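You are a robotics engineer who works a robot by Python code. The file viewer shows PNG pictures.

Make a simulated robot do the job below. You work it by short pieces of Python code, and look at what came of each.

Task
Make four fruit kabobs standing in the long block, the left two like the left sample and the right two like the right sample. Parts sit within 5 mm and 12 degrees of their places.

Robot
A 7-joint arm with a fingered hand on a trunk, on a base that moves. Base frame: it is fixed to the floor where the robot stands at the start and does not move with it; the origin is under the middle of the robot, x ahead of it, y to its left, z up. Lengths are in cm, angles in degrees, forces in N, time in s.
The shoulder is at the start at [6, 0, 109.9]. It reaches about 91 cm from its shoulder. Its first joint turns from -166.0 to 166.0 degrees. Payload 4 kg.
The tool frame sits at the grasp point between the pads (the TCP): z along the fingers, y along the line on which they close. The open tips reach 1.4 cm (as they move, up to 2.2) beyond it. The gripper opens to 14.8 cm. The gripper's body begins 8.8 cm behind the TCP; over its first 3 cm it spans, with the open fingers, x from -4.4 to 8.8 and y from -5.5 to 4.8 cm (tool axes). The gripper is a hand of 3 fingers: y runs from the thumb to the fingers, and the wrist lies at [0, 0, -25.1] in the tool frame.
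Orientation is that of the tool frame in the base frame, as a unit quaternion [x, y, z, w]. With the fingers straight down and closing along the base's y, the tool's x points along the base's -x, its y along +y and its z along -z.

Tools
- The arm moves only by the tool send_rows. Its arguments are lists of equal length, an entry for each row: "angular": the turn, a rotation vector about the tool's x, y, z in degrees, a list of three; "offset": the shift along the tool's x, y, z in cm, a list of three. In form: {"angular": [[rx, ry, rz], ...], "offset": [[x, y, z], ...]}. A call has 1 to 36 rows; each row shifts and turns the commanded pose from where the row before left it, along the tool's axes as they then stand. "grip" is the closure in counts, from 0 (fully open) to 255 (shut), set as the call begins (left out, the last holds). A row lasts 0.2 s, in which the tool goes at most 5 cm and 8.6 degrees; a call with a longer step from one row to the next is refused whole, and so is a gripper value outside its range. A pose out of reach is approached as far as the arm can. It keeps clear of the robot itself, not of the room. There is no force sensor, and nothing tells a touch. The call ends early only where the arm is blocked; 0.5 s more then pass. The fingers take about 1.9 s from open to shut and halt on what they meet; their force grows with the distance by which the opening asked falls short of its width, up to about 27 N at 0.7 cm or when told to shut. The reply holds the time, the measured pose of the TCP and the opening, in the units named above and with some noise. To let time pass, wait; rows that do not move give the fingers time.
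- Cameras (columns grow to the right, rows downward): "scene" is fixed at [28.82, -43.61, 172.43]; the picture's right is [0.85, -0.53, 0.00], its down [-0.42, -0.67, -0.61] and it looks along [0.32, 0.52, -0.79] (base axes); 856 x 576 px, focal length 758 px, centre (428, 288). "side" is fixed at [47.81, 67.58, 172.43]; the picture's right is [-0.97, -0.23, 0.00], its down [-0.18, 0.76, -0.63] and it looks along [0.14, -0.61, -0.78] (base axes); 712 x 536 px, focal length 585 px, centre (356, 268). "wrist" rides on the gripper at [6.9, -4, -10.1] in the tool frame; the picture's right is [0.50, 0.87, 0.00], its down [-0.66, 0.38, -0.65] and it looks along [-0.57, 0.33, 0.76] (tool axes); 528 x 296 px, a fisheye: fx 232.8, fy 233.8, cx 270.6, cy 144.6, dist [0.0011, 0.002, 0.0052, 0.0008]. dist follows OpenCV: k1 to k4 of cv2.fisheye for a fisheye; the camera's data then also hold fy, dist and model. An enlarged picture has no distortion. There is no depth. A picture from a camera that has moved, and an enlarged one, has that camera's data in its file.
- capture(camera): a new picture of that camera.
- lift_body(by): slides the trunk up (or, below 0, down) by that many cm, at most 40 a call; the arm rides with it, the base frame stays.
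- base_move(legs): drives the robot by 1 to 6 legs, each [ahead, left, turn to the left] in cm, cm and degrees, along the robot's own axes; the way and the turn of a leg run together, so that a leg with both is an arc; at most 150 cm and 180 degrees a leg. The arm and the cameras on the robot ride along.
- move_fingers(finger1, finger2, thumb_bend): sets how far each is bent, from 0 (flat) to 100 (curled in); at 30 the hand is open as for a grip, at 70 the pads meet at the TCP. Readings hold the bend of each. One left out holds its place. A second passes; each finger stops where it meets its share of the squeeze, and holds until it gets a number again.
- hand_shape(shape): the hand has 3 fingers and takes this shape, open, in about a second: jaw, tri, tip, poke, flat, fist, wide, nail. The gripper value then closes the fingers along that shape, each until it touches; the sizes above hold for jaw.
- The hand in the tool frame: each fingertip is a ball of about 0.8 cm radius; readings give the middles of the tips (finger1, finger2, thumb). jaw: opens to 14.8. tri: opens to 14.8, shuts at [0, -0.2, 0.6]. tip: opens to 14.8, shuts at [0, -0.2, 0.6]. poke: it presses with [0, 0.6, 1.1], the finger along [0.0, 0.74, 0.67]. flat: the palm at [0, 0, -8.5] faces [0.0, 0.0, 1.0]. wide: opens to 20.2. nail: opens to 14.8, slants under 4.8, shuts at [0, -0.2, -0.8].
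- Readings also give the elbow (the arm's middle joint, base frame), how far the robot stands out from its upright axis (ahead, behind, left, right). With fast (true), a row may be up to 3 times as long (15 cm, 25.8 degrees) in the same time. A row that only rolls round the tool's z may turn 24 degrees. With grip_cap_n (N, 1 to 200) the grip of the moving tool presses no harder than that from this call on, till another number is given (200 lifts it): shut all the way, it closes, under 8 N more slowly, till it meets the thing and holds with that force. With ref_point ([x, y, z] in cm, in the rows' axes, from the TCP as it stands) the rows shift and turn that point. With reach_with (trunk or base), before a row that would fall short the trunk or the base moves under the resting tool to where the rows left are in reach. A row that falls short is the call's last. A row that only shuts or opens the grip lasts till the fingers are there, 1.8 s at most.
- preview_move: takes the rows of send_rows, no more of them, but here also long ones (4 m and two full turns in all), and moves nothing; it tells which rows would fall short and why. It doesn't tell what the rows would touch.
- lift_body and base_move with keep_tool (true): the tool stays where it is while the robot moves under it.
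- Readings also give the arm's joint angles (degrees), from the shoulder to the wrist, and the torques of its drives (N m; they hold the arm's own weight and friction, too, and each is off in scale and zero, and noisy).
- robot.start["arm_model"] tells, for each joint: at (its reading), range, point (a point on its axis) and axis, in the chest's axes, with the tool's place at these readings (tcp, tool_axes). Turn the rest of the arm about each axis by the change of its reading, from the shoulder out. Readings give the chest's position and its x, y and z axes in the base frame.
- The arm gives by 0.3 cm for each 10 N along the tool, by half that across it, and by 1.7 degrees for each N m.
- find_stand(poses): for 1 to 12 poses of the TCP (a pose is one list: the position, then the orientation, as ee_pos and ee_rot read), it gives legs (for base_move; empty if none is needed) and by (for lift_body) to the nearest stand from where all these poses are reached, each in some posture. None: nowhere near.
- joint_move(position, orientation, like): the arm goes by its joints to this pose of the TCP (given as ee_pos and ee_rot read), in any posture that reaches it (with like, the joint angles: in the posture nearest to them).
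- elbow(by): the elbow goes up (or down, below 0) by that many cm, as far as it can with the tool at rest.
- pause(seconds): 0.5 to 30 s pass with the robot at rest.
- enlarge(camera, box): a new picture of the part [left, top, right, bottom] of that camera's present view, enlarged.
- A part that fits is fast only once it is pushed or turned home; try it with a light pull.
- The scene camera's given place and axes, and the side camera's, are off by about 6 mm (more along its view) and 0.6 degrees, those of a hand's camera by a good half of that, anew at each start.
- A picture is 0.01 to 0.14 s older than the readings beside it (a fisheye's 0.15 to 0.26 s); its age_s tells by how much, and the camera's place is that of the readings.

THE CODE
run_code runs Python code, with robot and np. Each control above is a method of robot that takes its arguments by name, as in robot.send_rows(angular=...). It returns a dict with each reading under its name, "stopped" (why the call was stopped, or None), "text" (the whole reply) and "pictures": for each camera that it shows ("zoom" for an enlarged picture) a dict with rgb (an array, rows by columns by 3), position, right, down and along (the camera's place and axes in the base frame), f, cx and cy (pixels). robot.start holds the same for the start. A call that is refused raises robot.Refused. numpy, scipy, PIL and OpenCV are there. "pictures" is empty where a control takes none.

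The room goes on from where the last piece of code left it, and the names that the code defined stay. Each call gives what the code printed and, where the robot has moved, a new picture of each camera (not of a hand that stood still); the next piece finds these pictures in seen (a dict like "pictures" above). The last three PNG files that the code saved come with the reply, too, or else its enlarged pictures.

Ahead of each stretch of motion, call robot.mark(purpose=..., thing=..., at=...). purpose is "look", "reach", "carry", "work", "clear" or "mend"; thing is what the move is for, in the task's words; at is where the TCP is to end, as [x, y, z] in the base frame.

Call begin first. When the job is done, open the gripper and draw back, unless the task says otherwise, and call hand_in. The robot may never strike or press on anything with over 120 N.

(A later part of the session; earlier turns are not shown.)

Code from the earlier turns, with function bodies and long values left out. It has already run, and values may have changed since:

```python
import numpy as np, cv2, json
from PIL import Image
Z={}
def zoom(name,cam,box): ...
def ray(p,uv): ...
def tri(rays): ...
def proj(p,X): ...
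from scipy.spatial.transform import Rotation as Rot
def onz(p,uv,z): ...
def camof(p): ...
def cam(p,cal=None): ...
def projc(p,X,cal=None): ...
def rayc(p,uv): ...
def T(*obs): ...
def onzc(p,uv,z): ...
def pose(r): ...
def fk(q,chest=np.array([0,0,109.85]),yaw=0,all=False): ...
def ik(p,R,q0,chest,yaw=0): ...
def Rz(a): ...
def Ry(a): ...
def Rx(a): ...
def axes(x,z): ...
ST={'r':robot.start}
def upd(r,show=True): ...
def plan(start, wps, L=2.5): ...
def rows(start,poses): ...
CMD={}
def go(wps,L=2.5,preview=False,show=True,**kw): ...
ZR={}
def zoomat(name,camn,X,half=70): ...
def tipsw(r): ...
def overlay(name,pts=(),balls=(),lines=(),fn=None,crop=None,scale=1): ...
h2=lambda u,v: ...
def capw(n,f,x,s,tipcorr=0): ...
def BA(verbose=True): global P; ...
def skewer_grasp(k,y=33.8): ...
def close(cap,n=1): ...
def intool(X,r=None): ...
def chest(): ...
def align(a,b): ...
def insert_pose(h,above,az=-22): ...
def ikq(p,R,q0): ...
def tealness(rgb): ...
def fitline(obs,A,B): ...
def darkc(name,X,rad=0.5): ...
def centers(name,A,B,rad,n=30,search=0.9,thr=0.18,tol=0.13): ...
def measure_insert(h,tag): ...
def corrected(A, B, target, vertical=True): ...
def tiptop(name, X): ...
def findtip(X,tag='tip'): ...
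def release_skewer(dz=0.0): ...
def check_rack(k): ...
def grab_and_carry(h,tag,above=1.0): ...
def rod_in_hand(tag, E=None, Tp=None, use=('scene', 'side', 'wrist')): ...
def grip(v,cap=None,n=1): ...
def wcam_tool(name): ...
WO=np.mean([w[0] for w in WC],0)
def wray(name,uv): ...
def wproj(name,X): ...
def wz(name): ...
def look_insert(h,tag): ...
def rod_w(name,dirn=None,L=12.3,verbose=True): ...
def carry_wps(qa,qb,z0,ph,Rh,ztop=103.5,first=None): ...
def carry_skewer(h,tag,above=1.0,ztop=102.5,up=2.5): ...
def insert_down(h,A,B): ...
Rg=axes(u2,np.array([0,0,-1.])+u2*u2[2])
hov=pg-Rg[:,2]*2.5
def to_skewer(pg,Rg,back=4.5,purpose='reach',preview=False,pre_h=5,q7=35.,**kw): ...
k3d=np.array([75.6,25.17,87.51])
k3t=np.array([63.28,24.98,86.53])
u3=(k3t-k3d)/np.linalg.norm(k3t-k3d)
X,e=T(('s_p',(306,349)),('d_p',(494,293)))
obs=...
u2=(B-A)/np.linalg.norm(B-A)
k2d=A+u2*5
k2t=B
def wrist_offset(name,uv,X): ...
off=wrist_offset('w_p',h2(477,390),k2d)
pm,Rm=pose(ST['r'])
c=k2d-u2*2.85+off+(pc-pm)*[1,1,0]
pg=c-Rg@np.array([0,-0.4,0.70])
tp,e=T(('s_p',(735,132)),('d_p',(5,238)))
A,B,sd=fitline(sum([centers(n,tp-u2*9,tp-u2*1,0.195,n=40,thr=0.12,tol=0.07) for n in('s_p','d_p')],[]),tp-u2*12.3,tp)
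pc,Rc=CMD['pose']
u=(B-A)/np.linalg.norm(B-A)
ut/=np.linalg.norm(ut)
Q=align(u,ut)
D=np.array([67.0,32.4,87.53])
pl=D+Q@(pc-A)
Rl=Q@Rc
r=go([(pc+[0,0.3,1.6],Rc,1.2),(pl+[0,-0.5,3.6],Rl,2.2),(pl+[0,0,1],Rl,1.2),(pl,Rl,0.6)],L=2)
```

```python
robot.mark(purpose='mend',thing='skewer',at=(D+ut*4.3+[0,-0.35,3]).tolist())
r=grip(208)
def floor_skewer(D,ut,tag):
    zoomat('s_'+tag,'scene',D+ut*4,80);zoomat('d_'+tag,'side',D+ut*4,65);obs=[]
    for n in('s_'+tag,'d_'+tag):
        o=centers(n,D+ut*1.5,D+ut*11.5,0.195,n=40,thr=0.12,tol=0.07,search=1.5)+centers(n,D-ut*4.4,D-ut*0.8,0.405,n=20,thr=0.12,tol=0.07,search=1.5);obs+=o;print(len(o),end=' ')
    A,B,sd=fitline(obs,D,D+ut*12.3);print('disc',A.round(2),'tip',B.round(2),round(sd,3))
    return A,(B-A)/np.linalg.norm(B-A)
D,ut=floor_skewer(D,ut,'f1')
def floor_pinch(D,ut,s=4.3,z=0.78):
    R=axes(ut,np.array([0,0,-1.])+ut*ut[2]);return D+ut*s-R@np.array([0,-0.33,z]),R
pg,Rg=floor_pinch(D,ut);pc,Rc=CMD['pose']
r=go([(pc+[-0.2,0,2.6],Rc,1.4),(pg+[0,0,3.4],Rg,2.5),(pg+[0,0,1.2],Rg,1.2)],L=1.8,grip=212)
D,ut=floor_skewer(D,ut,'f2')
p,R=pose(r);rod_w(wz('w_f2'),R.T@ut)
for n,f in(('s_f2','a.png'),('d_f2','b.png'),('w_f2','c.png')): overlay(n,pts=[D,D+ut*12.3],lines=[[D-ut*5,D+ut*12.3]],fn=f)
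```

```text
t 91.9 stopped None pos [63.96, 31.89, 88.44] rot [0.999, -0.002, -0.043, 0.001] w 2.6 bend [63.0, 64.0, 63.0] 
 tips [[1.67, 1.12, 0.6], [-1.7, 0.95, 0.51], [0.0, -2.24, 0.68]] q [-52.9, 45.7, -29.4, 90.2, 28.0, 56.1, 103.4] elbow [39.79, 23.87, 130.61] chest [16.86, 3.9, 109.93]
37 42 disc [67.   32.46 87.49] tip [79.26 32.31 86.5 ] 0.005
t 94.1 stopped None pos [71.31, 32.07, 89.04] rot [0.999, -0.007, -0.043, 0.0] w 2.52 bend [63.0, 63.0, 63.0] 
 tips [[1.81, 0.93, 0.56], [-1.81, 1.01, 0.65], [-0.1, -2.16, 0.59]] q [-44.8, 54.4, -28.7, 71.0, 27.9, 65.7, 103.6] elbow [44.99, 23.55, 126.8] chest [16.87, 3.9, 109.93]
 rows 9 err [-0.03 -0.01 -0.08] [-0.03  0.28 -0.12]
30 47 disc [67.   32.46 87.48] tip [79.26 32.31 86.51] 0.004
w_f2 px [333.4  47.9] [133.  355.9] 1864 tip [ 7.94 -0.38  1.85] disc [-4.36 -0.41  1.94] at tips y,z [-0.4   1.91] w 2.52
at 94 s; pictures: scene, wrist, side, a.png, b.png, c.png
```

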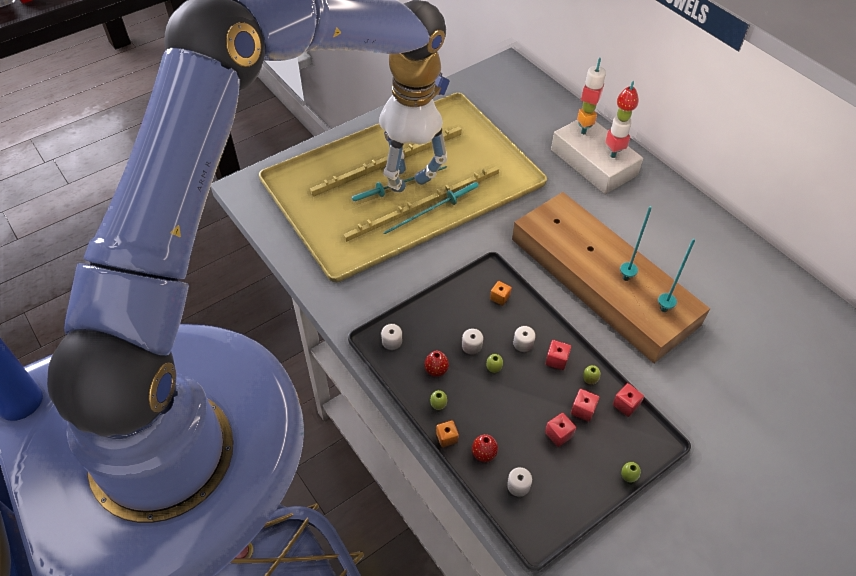

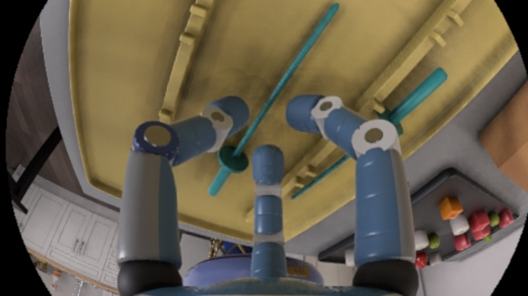

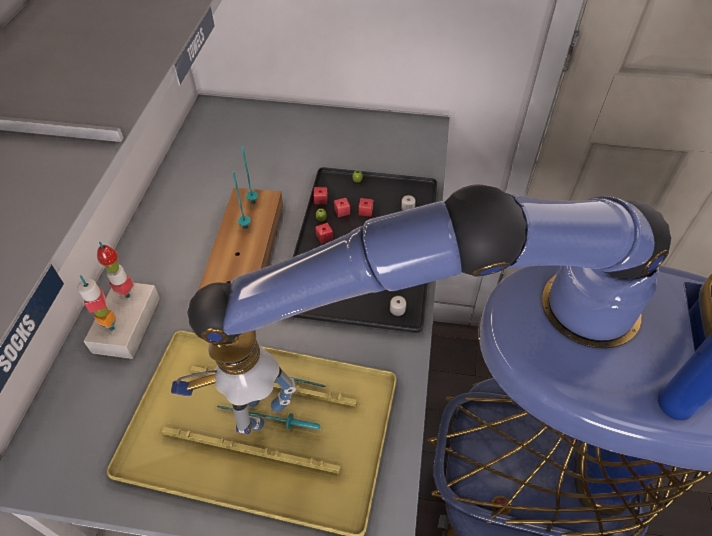

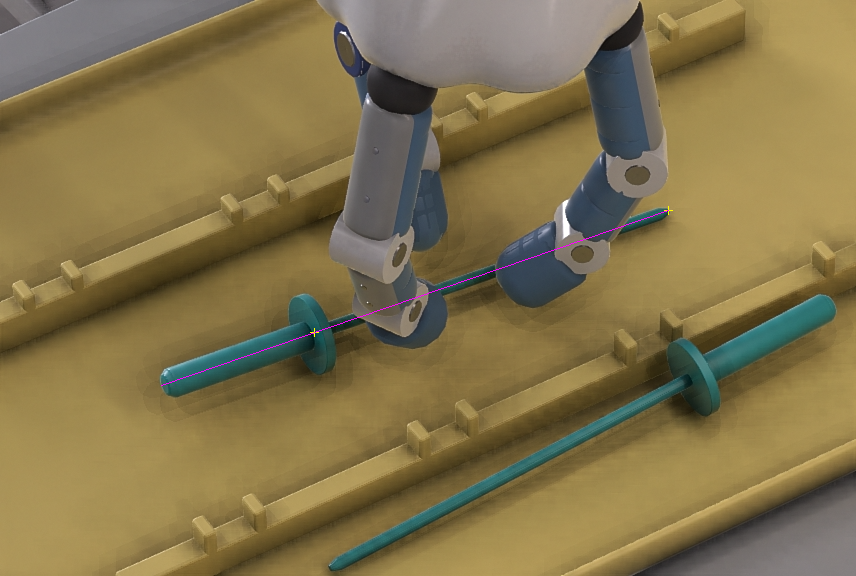

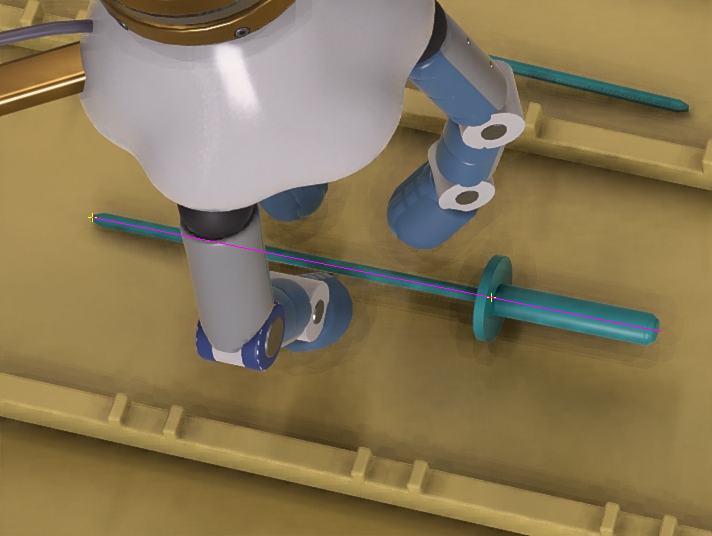

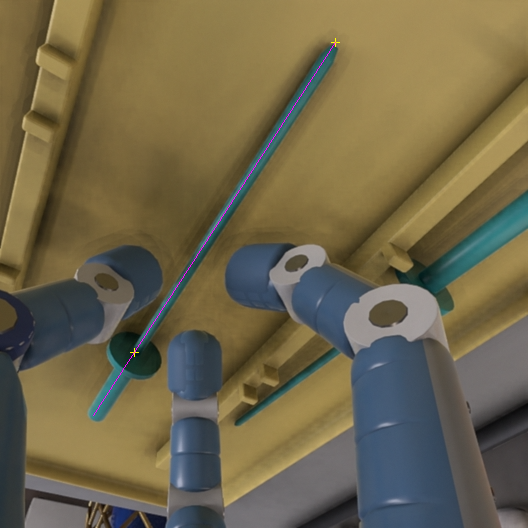

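```python
def pinch_shaft(mid,tag):
    pc,Rc=CMD['pose'];pg=pc+Rc@np.array([0,mid[1]+0.35,mid[2]-0.80])
    robot.mark(purpose='reach',thing='skewer',at=pg.tolist())
    r=go([(pg,Rc,0.6)],L=1.2);_,_,m=rod_w(wz('w_'+tag+'1'))
    if not 0.72<m[2]<0.9: print('depth off');return False
    return pinch_close(tag)
def pinch_close(tag):
    r=grip(255,5);r=upd(robot.pause(seconds=1.0));_,_,m=rod_w(wz('w_'+tag+'2'))
    if not (0.3<r['gripper_width']<0.6 and 0.5<m[2]<0.75): print('grip doubtful');return False
    pc,Rc=CMD['pose'];robot.mark(purpose='carry',thing='skewer',at=(pc+[0,0,1.5]).tolist())
    r=go([(pc+[0,0,1.5],Rc,0.8)],L=1.5);rod_w(wz('w_'+tag+'3'))
    r=upd(robot.pause(seconds=1.0),False);rod_w(wz('w_'+tag+'4'));return True
print(pinch_shaft(np.array([0,-0.4,1.91]),'g'))
```

```text
t 95.0 stopped None pos [71.23, 32.18, 87.94] rot [0.999, -0.006, -0.041, -0.001] w 2.54 bend [64.0, 63.0, 63.0] 
 tips [[1.76, 1.05, 0.48], [-1.81, 1.01, 0.65], [-0.1, -2.16, 0.59]] q [-44.9, 55.2, -28.4, 71.4, 28.2, 64.3, 103.5] elbow [44.84, 23.72, 126.13] chest [16.84, 3.88, 109.94]
 rows 3 err [-0.02  0.05 -0.08] [ 0.09  0.05 -0.01]
w_g1 px [349.9  61.2] [133.  377.7] 2107 tip [ 7.88 -0.18  0.82] disc [-4.42 -0.24  0.82] at tips y,z [-0.22  0.82] w 2.54
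t 96.3 stopped None pos [71.25, 32.08, 88.01] rot [0.999, -0.006, -0.041, -0.001] w 0.0 bend [69.0, 69.0, 69.0] 
 tips [[0.58, 0.51, 0.69], [-0.65, 0.48, 0.79], [0.07, -1.11, 0.69]] q [-44.9, 55.1, -28.4, 71.5, 28.2, 64.4, 103.5] elbow [44.99, 23.73, 126.77] chest [16.84, 3.87, 109.94]
t 97.3 stopped None pos [71.11, 32.19, 87.96] rot [0.999, -0.005, -0.041, -0.001] w 0.18 bend [70.0, 70.0, 69.0] 
 tips [[0.74, 0.54, 0.6], [-0.6, 0.55, 0.55], [-0.03, -0.9, 0.56]] q [-44.9, 55.2, -28.3, 71.5, 28.3, 64.3, 103.5] elbow [44.89, 23.81, 126.59] chest [16.85, 3.9, 109.93]
w_g2 px [348.   55.3] [133.7 378.6] 2092 tip [ 7.93 -0.33  0.73] disc [-4.37 -0.22  0.73] at tips y,z [-0.26  0.73] w 0.18
grip doubtful
False
at 97 s; pictures: scene, wrist, side, 267_zoom.png, 270_zoom.png
```

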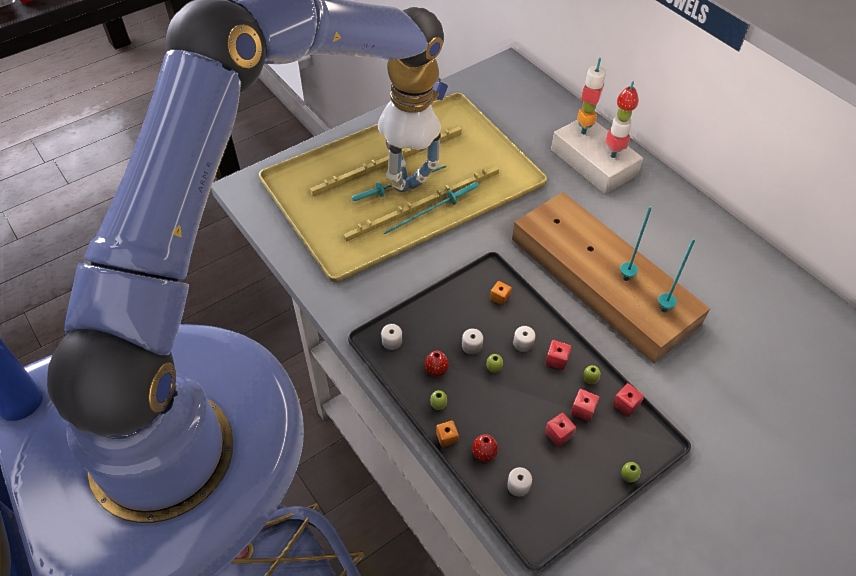

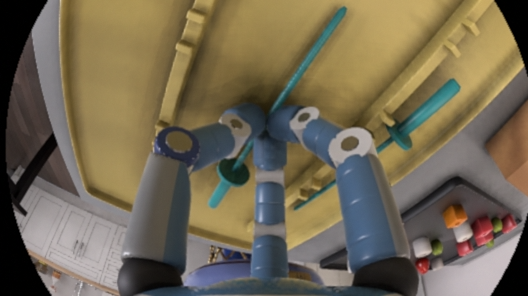

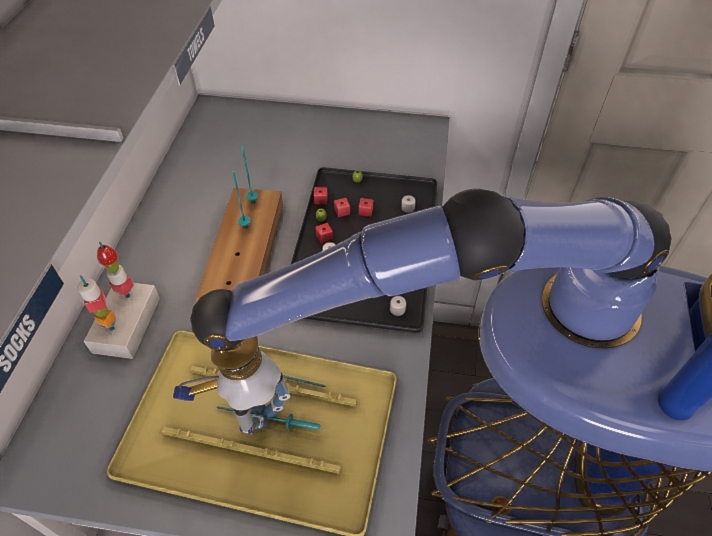

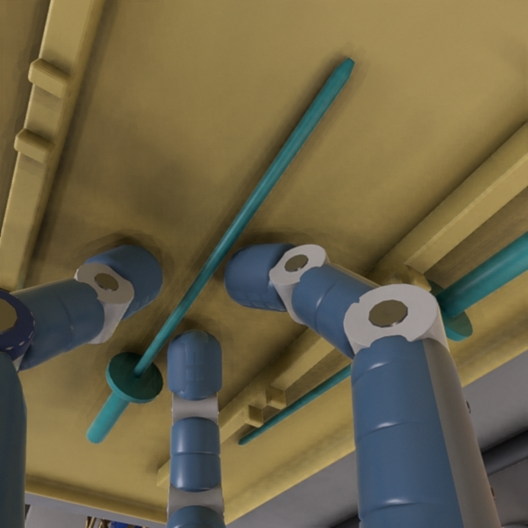

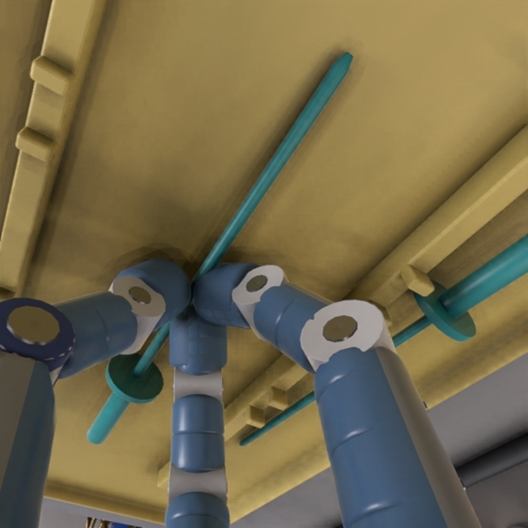

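```python
pc,Rc=CMD['pose'];robot.mark(purpose='carry',thing='skewer',at=(pc+[0,0,1.2]).tolist())
r=go([(pc+[0,0,1.2],Rc,0.7)],L=1.5);rod_w(wz('w_g3'))
r=upd(robot.pause(seconds=1.5));rod_w(wz('w_g4'))
r=upd(robot.pause(seconds=1.5));rod_w(wz('w_g5'))
```

```text
t 98.1 stopped None pos [71.33, 32.13, 89.1] rot [0.999, -0.005, -0.042, -0.001] w 0.17 bend [70.0, 70.0, 69.0] 
 tips [[0.74, 0.54, 0.6], [-0.6, 0.55, 0.55], [-0.03, -0.9, 0.56]] q [-44.9, 54.4, -28.6, 70.8, 27.8, 65.8, 103.8] elbow [44.76, 23.27, 126.76] chest [16.86, 3.9, 109.93]
 rows 3 err [ 0.08  0.   -0.12] [0.09 0.16 0.11]
w_g3 px [350.2  56.8] [135.1 375.6] 1996 tip [ 7.95 -0.21  0.9 ] disc [-4.35 -0.19  0.9 ] at tips y,z [-0.19  0.9 ] w 0.17
t 99.6 stopped None pos [71.34, 32.12, 89.09] rot [0.999, -0.006, -0.042, -0.001] w 0.17 bend [70.0, 70.0, 69.0] 
 tips [[0.74, 0.54, 0.6], [-0.6, 0.55, 0.55], [-0.03, -0.9, 0.56]] q [-44.9, 54.4, -28.6, 70.8, 27.8, 65.8, 103.8] elbow [44.96, 23.68, 126.98] chest [16.87, 3.9, 109.93]
w_g4 px [350.4  56.9] [135.3 375.2] 1998 tip [ 7.95 -0.2   0.92] disc [-4.35 -0.18  0.92] at tips y,z [-0.19  0.92] w 0.17
t 101.1 stopped None pos [71.34, 32.12, 89.09] rot [0.999, -0.006, -0.042, -0.001] w 0.17 bend [70.0, 70.0, 69.0] 
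 tips [[0.74, 0.54, 0.6], [-0.6, 0.55, 0.55], [-0.03, -0.9, 0.56]] q [-44.9, 54.4, -28.6, 70.8, 27.8, 65.8, 103.8] elbow [44.96, 23.68, 126.98] chest [16.87, 3.9, 109.93]
w_g5 px [350.4  56.9] [135.3 375.2] 1996 tip [ 7.95 -0.2   0.92] disc [-4.35 -0.18  0.92] at tips y,z [-0.19  0.92] w 0.17
at 101 s; pictures: scene, wrist, side, 273_zoom.png, 275_zoom.png, 277_zoom.png
```

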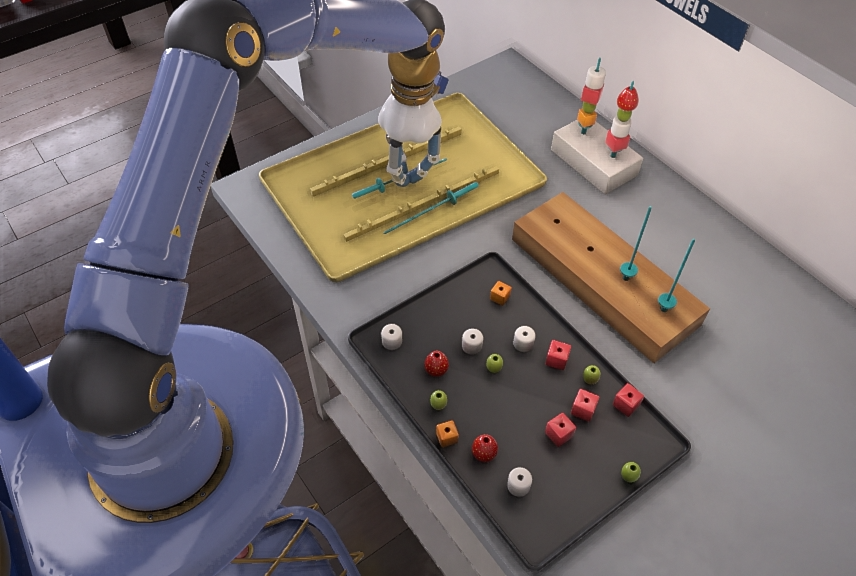

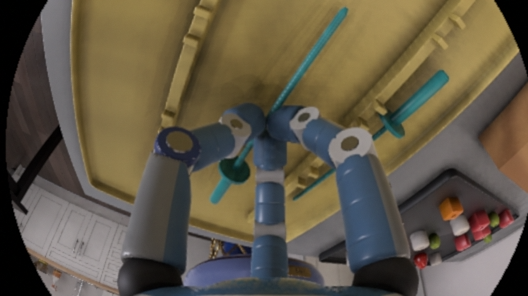

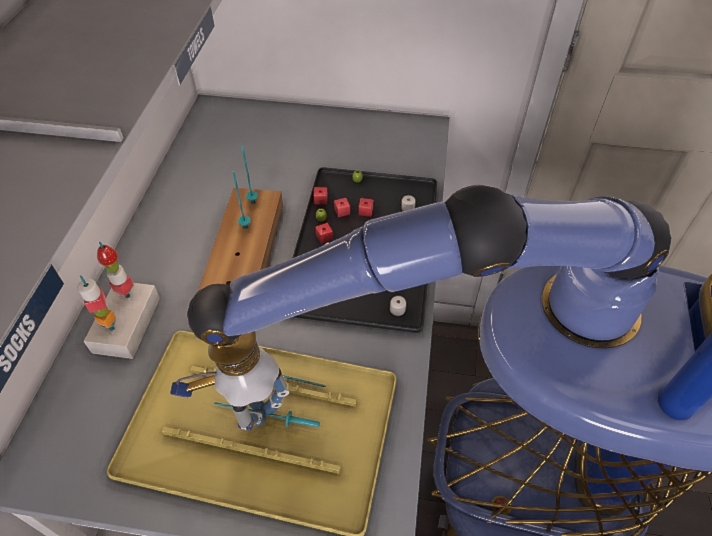

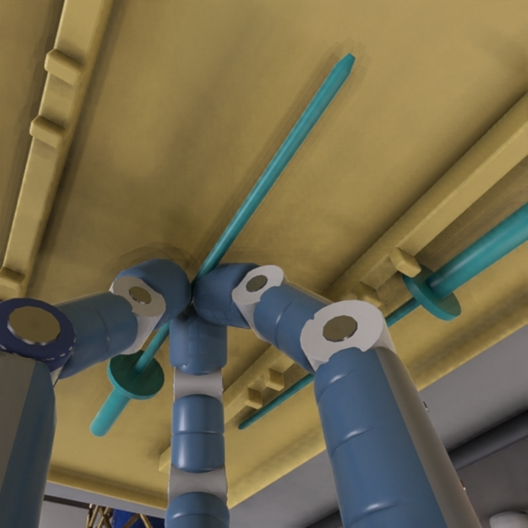

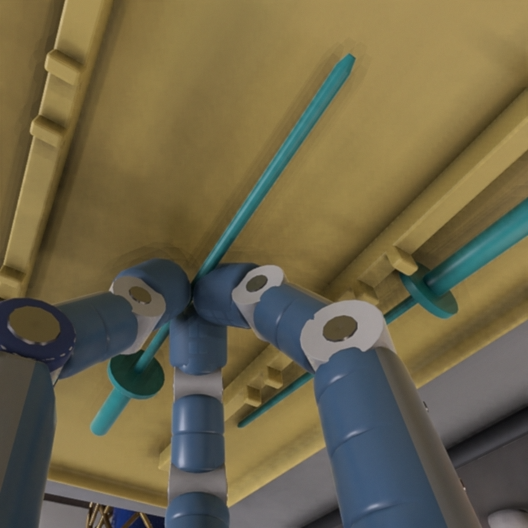

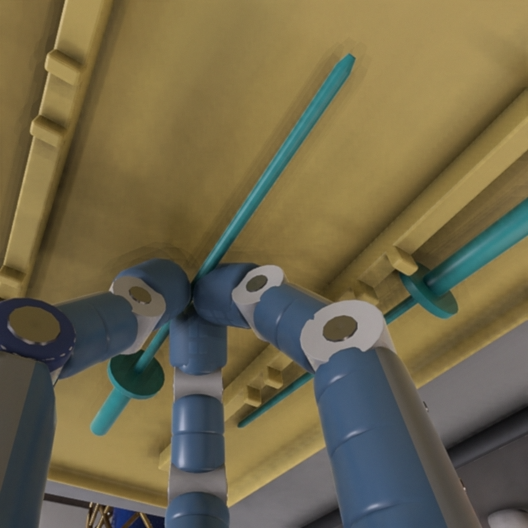

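```python
D2,ut2=floor_skewer(D+[0,0,1.1],ut,'f3')
p,R=pose(ST['r']);print('dir in tool',(R.T@ut2).round(3));Xt,Xd,m=rod_w('w_g5',R.T@ut2)
Image.fromarray(np.hstack([Z[n]['rgb'][230:390,110:290] for n in ('w_g5','w_n6','w_i1')])).resize((1620,480),Image.BICUBIC).save('a.png')
zoomat('s_l','scene',p,72);Image.fromarray(Z['s_l']['rgb'][150:420,280:580]).resize((900,810),Image.BICUBIC).save('b.png')
zoomat('d_l','side',p,60);Image.fromarray(Z['d_l']['rgb'][150:400,220:500]).resize((840,750),Image.BICUBIC).save('c.png')
```

```text
26 34 disc [66.98 32.46 88.37] tip [79.29 32.5  87.98] 0.004
dir in tool [ 0.999 -0.015 -0.053]
w_g5 px [350.4  56.9] [135.3 375.2] 1996 tip [ 7.91 -0.4   0.3 ] disc [-4.37 -0.17  0.95] at tips y,z [-0.26  0.72] w 0.17
at 101 s; pictures: a.png, b.png, c.png
```

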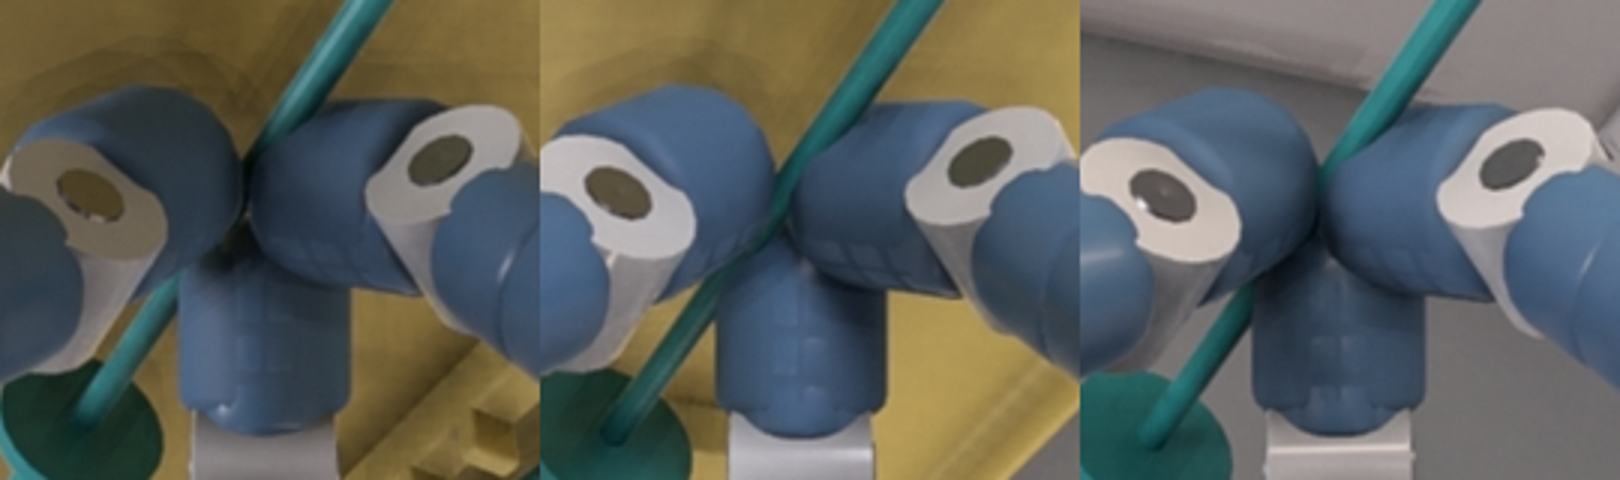

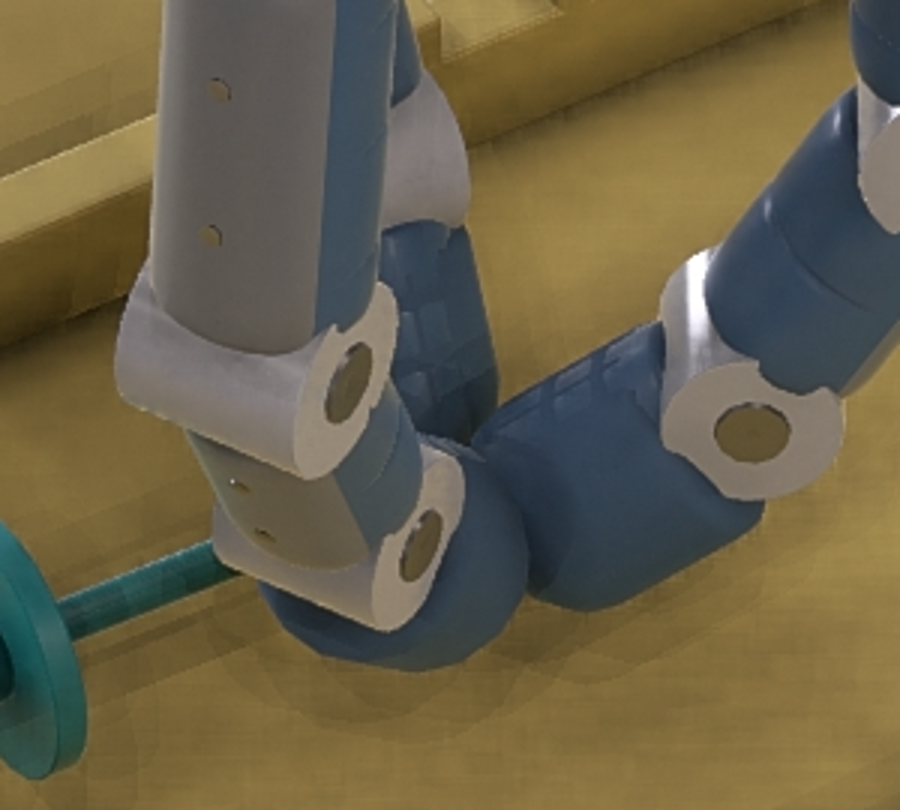

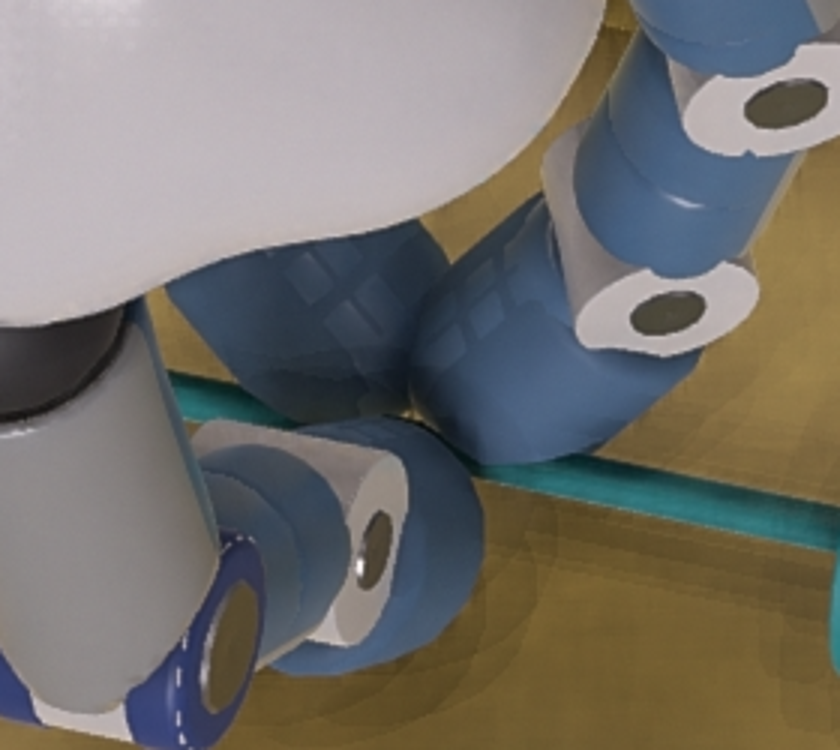

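```python
dd=(Xt-Xd)/np.linalg.norm(Xt-Xd);SK0={'end':Xd-dd*5.0+[0,-0.1,0],'tip':Xt+[0,-0.05,0]};print(SK0)
A,B=carry_skewer('h2','j5',up=3,ztop=103)
```

```text
{'end': array([-9.36575299, -0.18105973,  1.20828383]), 'tip': array([ 7.90727771, -0.45477848,  0.29854946])}
handle end z [89.  89.8 90.9 92.2 93.4 94.4 95.3 95.9 96.3 96.4 96.3 95.9 95.5 95.
 94.6 94.2 93.9 93.3 92.5 91.7 91.3 91.1] max x 84.8
t 106.1 stopped None pos [84.71, 4.23, 100.45] rot [0.711, -0.143, 0.677, 0.125] w 0.19 bend [70.0, 71.0, 69.0] 
 tips [[0.75, 0.29, 0.54], [-0.58, 0.4, 0.47], [0.02, -0.78, 0.44]] q [-27.8, 46.0, -16.3, 117.1, 40.7, -65.9, 88.3] elbow [46.66, 15.66, 130.77] chest [16.86, 3.89, 109.93]
 rows 22 err [-0.09 -0.01 -0.04] [-0.01 -0.03  0.14]
Traceback (most recent call last):
  File "code66", line 2, in <module>
    A,B=carry_skewer('h2','j5',up=3,ztop=103)
        ~~~~~~~~~~~~^^^^^^^^^^^^^^^^^^^^^^^^^
  File "code55", line 21, in carry_skewer
    r=go(wps,L=3);rod_w(wz('w_'+tag))
                  ~~~~~^^^^^^^^^^^^^^
  File "code52", line 12, in rod_w
    n,lab,st,ce=cv2.connectedComponentsWithStats(big);j=1+np.argmin(np.linalg.norm(ce[1:]-a,axis=1));dc=ce[j]
                                                          ~~~~~~~~~^^^^^^^^^^^^^^^^^^^^^^^^^^^^^^^^^
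ValueError: attempt to get argmin of an empty sequence
at 106 s; pictures: scene, wrist, side, 284_zoom.png
```

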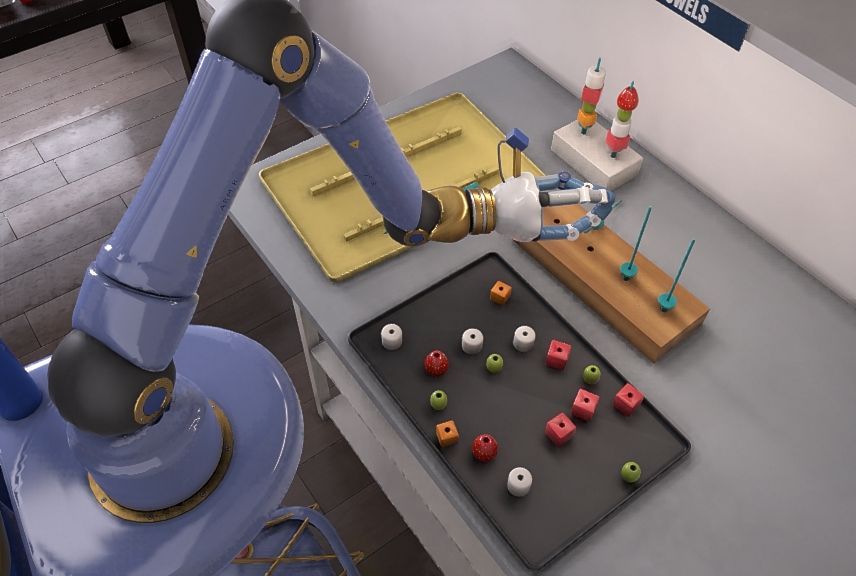

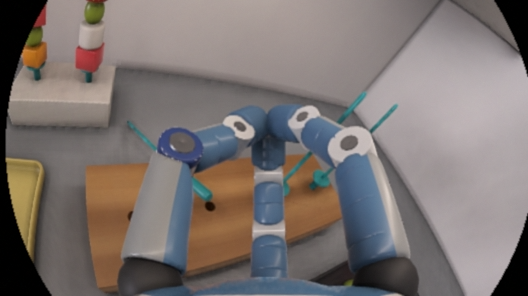

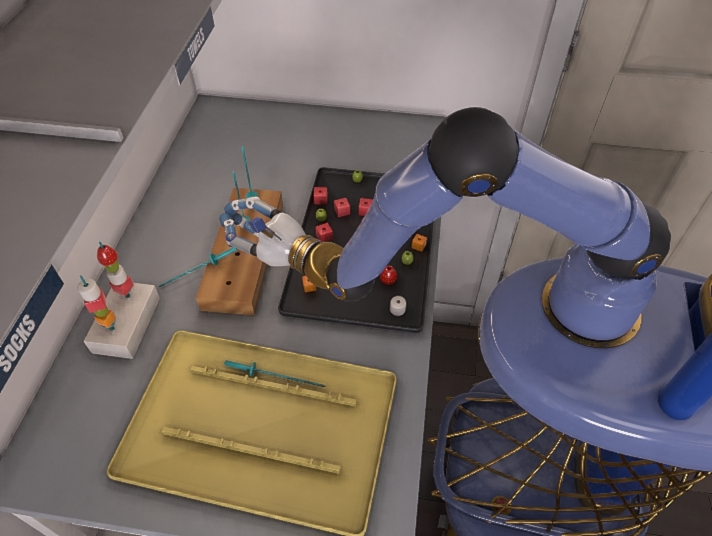

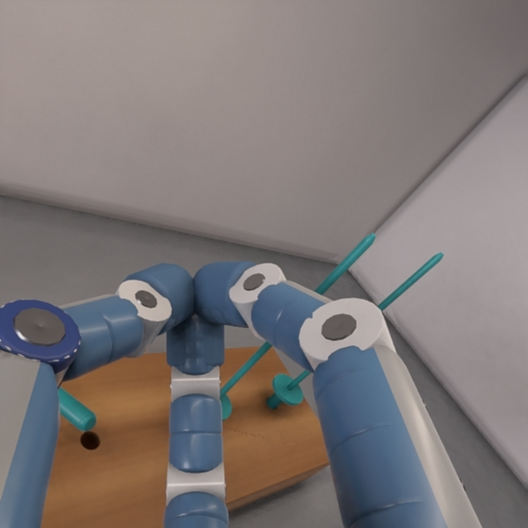

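```python
zoom('d_drop','side',[140,215,260,305]);zoom('s_drop','scene',[540,160,680,270]);zoom('w_drop','wrist',[100,90,260,240]);ZR['w_drop']=ST['r']
print(robot.capture(camera='side')['text'])
```

```text
taken
at 106 s; pictures: 286_zoom.png, 287_zoom.png, 288_zoom.png
```

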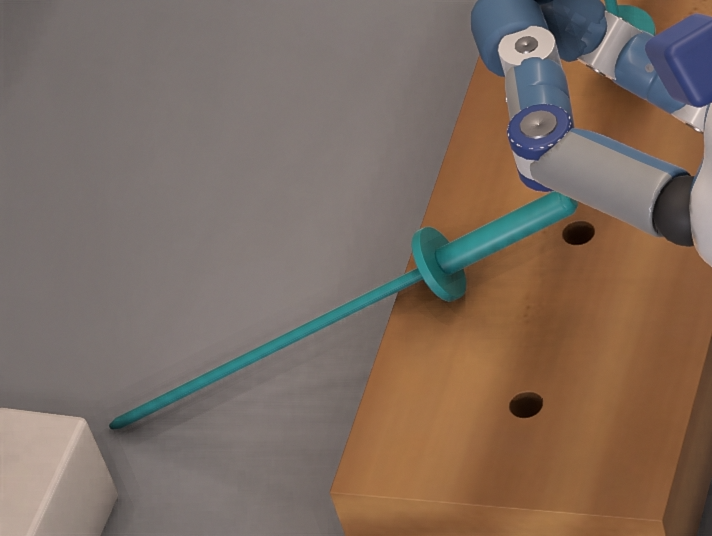

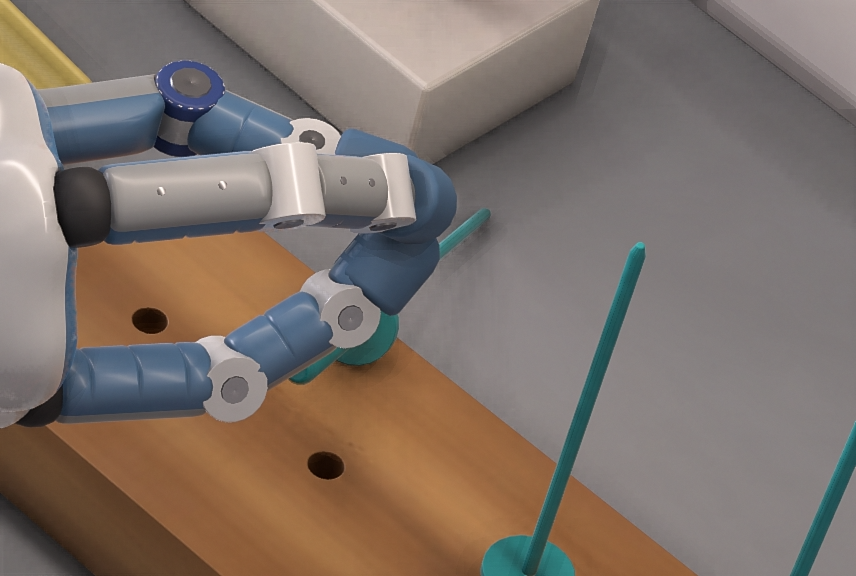

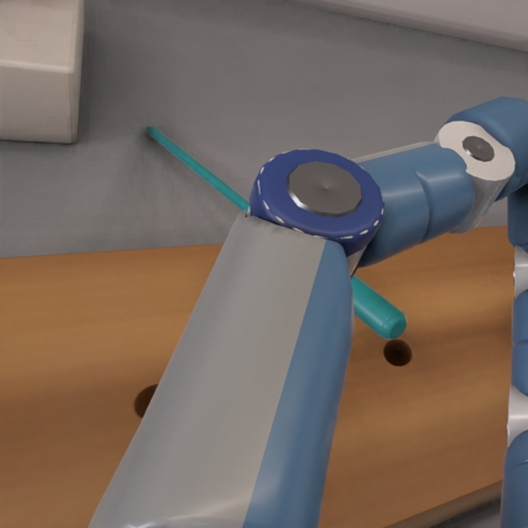

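```python
tp,e=T(('d_drop',(111,427)),('s_drop',(489,212)));print('tip',tp.round(2),e)
en,e=T(('d_drop',(566,204)),('w_drop',(394,323)));print('end',en.round(2),e)
u=(tp-en)/np.linalg.norm(tp-en);print(np.linalg.norm(tp-en),u)
o,d=rayc(Z['d_drop'],(439,264));Dk,e=tri([(o,d),(tp,u)]);print('disc',Dk.round(2),e,np.linalg.norm(tp-Dk))
uk=(tp-Dk)/np.linalg.norm(tp-Dk);print(np.degrees(np.arcsin(uk[2])),np.degrees(np.arctan2(uk[1],uk[0])))
n0=np.array([0,0,1.])-uk*uk[2];n0/=np.linalg.norm(n0);l=np.cross(n0,uk)
ch=chest();sh=ch+[6,0,0]
c=Dk-uk*2.95
for phi in(30,35,40,45,50):
    n=n0*np.cos(np.radians(phi))+l*np.sin(np.radians(phi));Rg=axes(uk,-n);pg=c-Rg@np.array([0,-0.4,0.70])
    w=pg+n*25.1;q,e=ikq(pg,Rg,np.array([-20,50,0,60,30,50,90.]));print(phi,n.round(2),w.round(1),np.linalg.norm(w-sh).round(1),np.linalg.norm(w+n*4-sh).round(1),q.round(0),round(e,3))
```

```text
tip [98.96 11.96 85.99] [np.float64(0.021449504541811038), np.float64(0.02144950454181498)]
end [85.28  5.27 92.82] [np.float64(0.15191291152932782), np.float64(0.15191291152932263)]
16.695415851764903 [ 0.81965396  0.4007298  -0.40936905]
disc [88.93  7.07 90.98] [np.float64(0.021483760353380607), np.float64(0.0214837603533674)] 12.224526103605967
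-24.093116365377988 25.977032311171953
30 [0.1  0.6  0.79] [ 89.3  21.2 112.8] 68.7 69.9 [-15.  81.  -0.  13. -34.  99.  70.] 1.746
35 [0.05 0.66 0.75] [ 88.   22.7 111.7] 67.8 68.9 [-16.  82.  -1.  13. -39.  98.  71.] 1.085
40 [-0.    0.71  0.7 ] [ 86.7  24.1 110.5] 67.0 68.0 [-18.  83.  -1.  13. -43.  97.  72.] 0.439
45 [-0.05  0.76  0.65] [ 85.4  25.4 109.1] 66.2 67.0 [-19.  80.  -1.  23. -47.  93.  77.] 0.002
50 [-0.1   0.8   0.59] [ 84.2  26.4 107.6] 65.4 66.1 [-20.  76.  -1.  33. -51.  89.  82.] 0.001
at 106 s; pictures: none, as the robot has not moved
```

```python
phi=35;n=n0*np.cos(np.radians(phi))+l*np.sin(np.radians(phi));Rg=axes(uk,-n);pg=c-Rg@np.array([0,-0.4,0.70]);hov=pg+n*3
robot.mark(purpose='mend',thing='skewer',at=hov.tolist())
r=upd(robot.base_move(legs=[[3,8,0]]));print(r['robot x, y, heading'],r['chest axes'])
CMD['pose']=pose(r)
def jpath(qa,qb,pa,pb,lift=0,n=7,v=4.0,w=7.0):
    out=[]
    for s in np.linspace(0,1,n+2)[1:-1]:
        _,R=fk(qa+(qb-qa)*s,chest());out.append((pa+(pb-pa)*s+[0,0,lift*np.sin(np.pi*s)],R,v,w))
    return out
qa=np.array(r['joint angles']);pre=pg+n*6
qb,e=ikq(pre,Rg,np.array([-10,60,0,50,-40,90,75.]));print(qa,qb.round(0),e)
wps=jpath(qa,qb,CMD['pose'][0],pre,lift=1.5)+[(pre,Rg,4,7),(hov,Rg,1.5)]
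poses=go(wps,preview=True)
for p_,R_ in poses[::2]: print(p_.round(1),'wrist',(p_-R_[:,2]*25.1).round(0),'cam',(p_+R_@[7.5,-4.3,-11]).round(0))
```

```text
t 107.4 stopped None pos [87.76, 12.46, 100.33] rot [0.711, -0.143, 0.677, 0.125] w 0.19 bend [70.0, 71.0, 69.0] 
 tips [[0.75, 0.29, 0.54], [-0.58, 0.4, 0.47], [0.02, -0.78, 0.44]] q [-27.8, 46.0, -16.2, 117.1, 40.7, -65.9, 88.3] elbow [49.82, 23.79, 130.53] chest [19.97, 12.19, 109.78]
[19.93, 12.23, 0.1] [[1.0, 0.0001, -0.0002], [-0.0001, 1.0, -0.0006], [0.0002, 0.0006, 1.0]]
[-27.8  46.  -16.2 117.1  40.7 -65.9  88.3] [-13.  64.   0.  42. -39.  89.  75.] 9.181316072231118e-05
24 rows: every row is in reach
fingertips at the last pose, as now bent (base frame): [[87.7, 7.8, 94.7], [86.6, 7.2, 95.3], [86.5, 8.2, 94.4]]
[ 87.8  12.4 100.3] wrist [ 64.  21. 102.] cam [ 80.  20. 109.]
[ 87.7  12.3 100.5] wrist [ 64.  18. 106.] cam [ 80.  19. 110.]
[ 87.6  12.  100.6] wrist [ 65.  14. 110.] cam [ 81.  17. 112.]
[ 87.6  11.8 100.6] wrist [ 66.  11. 114.] cam [ 82.  17. 113.]
[ 87.5  11.6 100.6] wrist [ 69.  10. 118.] cam [ 83.  17. 113.]
[ 87.4  11.3 100.4] wrist [ 73.  10. 121.] cam [ 85.  17. 113.]
[ 87.4  11.1 100. ] wrist [ 76.  12. 122.] cam [ 86.  19. 112.]
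[87.3 10.8 99.5] wrist [ 79.  15. 123.] cam [ 87.  21. 110.]
[87.2 10.5 98.8] wrist [ 82.  19. 122.] cam [ 89.  22. 107.]
[87.1 10.3 98.1] wrist [ 85.  24. 119.] cam [ 90.  23. 103.]
[87.   9.6 96.9] wrist [ 88.  26. 116.] cam [ 91.  23. 100.]
[86.9  8.3 95.4] wrist [ 88.  25. 114.] cam [91. 21. 98.]
at 107 s; pictures: scene, wrist, side
```

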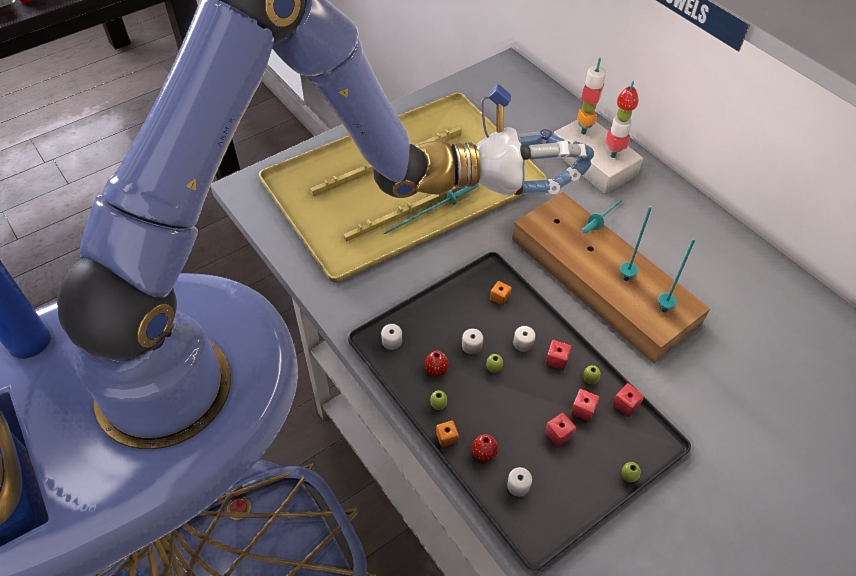

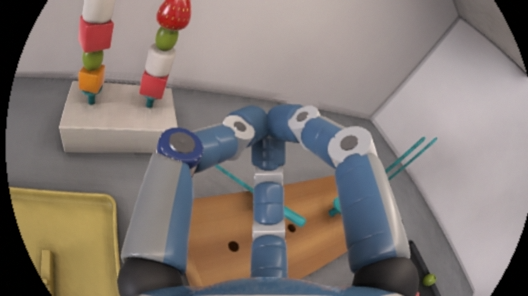

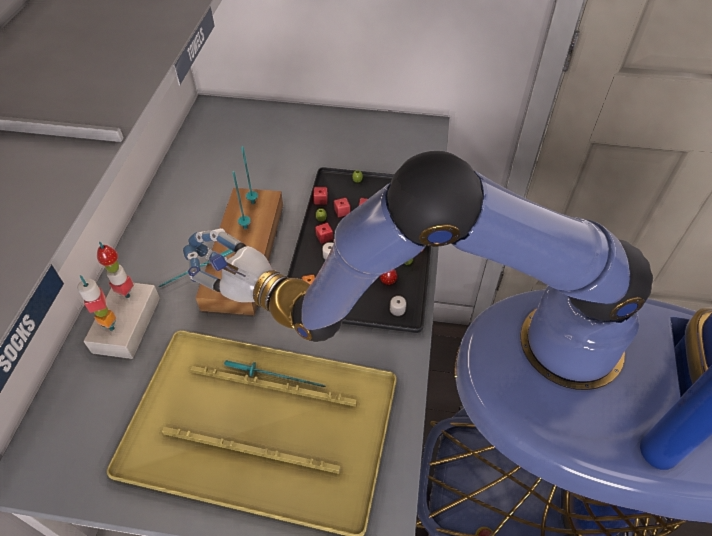

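```python
zoomat('s_drop2','scene',Dk,72)
obs=centers('s_drop2',Dk+uk*3,Dk+uk*11.5,0.195,n=30,thr=0.12,tol=0.07)+centers('s_drop2',Dk-uk*4.3,Dk-uk*2,0.405,n=20,thr=0.05,tol=0.08)
o2=centers('d_drop',Dk+uk*2,Dk+uk*11.5,0.195,n=30,thr=0.12,tol=0.07)+centers('d_drop',Dk-uk*4,Dk-uk*1,0.405,n=20,thr=0.05,tol=0.08)
A,B,sd=fitline(obs+o2,Dk,Dk+uk*12.25);print(len(obs),len(o2),A.round(2),B.round(2),sd)
Dk=A;uk=(B-A)/np.linalg.norm(B-A)
n0=np.array([0,0,1.])-uk*uk[2];n0/=np.linalg.norm(n0);l=np.cross(n0,uk);c=Dk-uk*3.0
n=n0*np.cos(np.radians(phi))+l*np.sin(np.radians(phi));Rg=axes(uk,-n);pg=c-Rg@np.array([0,-0.4,0.70]);hov=pg+n*2.5;pre=pg+n*5.5
qb,e=ikq(pre,Rg,qb)
wps=jpath(qa,qb,CMD['pose'][0],pre,lift=0)+[(pre,Rg,4,7),(hov,Rg,1.5)]
robot.mark(purpose='mend',thing='skewer',at=hov.tolist())
r=go(wps,grip=208)
zoomat('s_p','scene',c+[1,0,1],72);zoom('w_p','wrist',[170,0,410,250]);ZR['w_p']=r
for n_,f in(('s_p','a.png'),('w_p','c.png')):
    overlay(n_,pts=[Dk,Dk+uk*12.25],lines=[[Dk-uk*5,Dk+uk*12.25]],balls=[(t,0.8) for t in tipsw(r)],fn=f,scale=2 if n_=='w_p' else 1)
```

```text
31 50 [88.91  7.33 91.19] [98.98 12.02 86.03] 0.0025061388070290766
t 112.7 stopped None pos [86.99, 8.05, 95.23] rot [0.895, 0.265, -0.136, 0.332] w 2.76 bend [63.0, 63.0, 63.0] 
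 tips [[1.94, 1.14, 0.68], [-1.76, 1.01, 0.51], [-0.04, -2.12, 0.59]] q [-4.9, 66.4, 18.1, 42.9, -55.2, 91.8, 80.2] elbow [57.85, 15.88, 120.04] chest [19.83, 12.11, 109.77]
 rows 24 err [ 0.1  -0.01  0.19] [-0.04 -0.16  0.12]
at 113 s; pictures: scene, wrist, side, a.png, c.png
```

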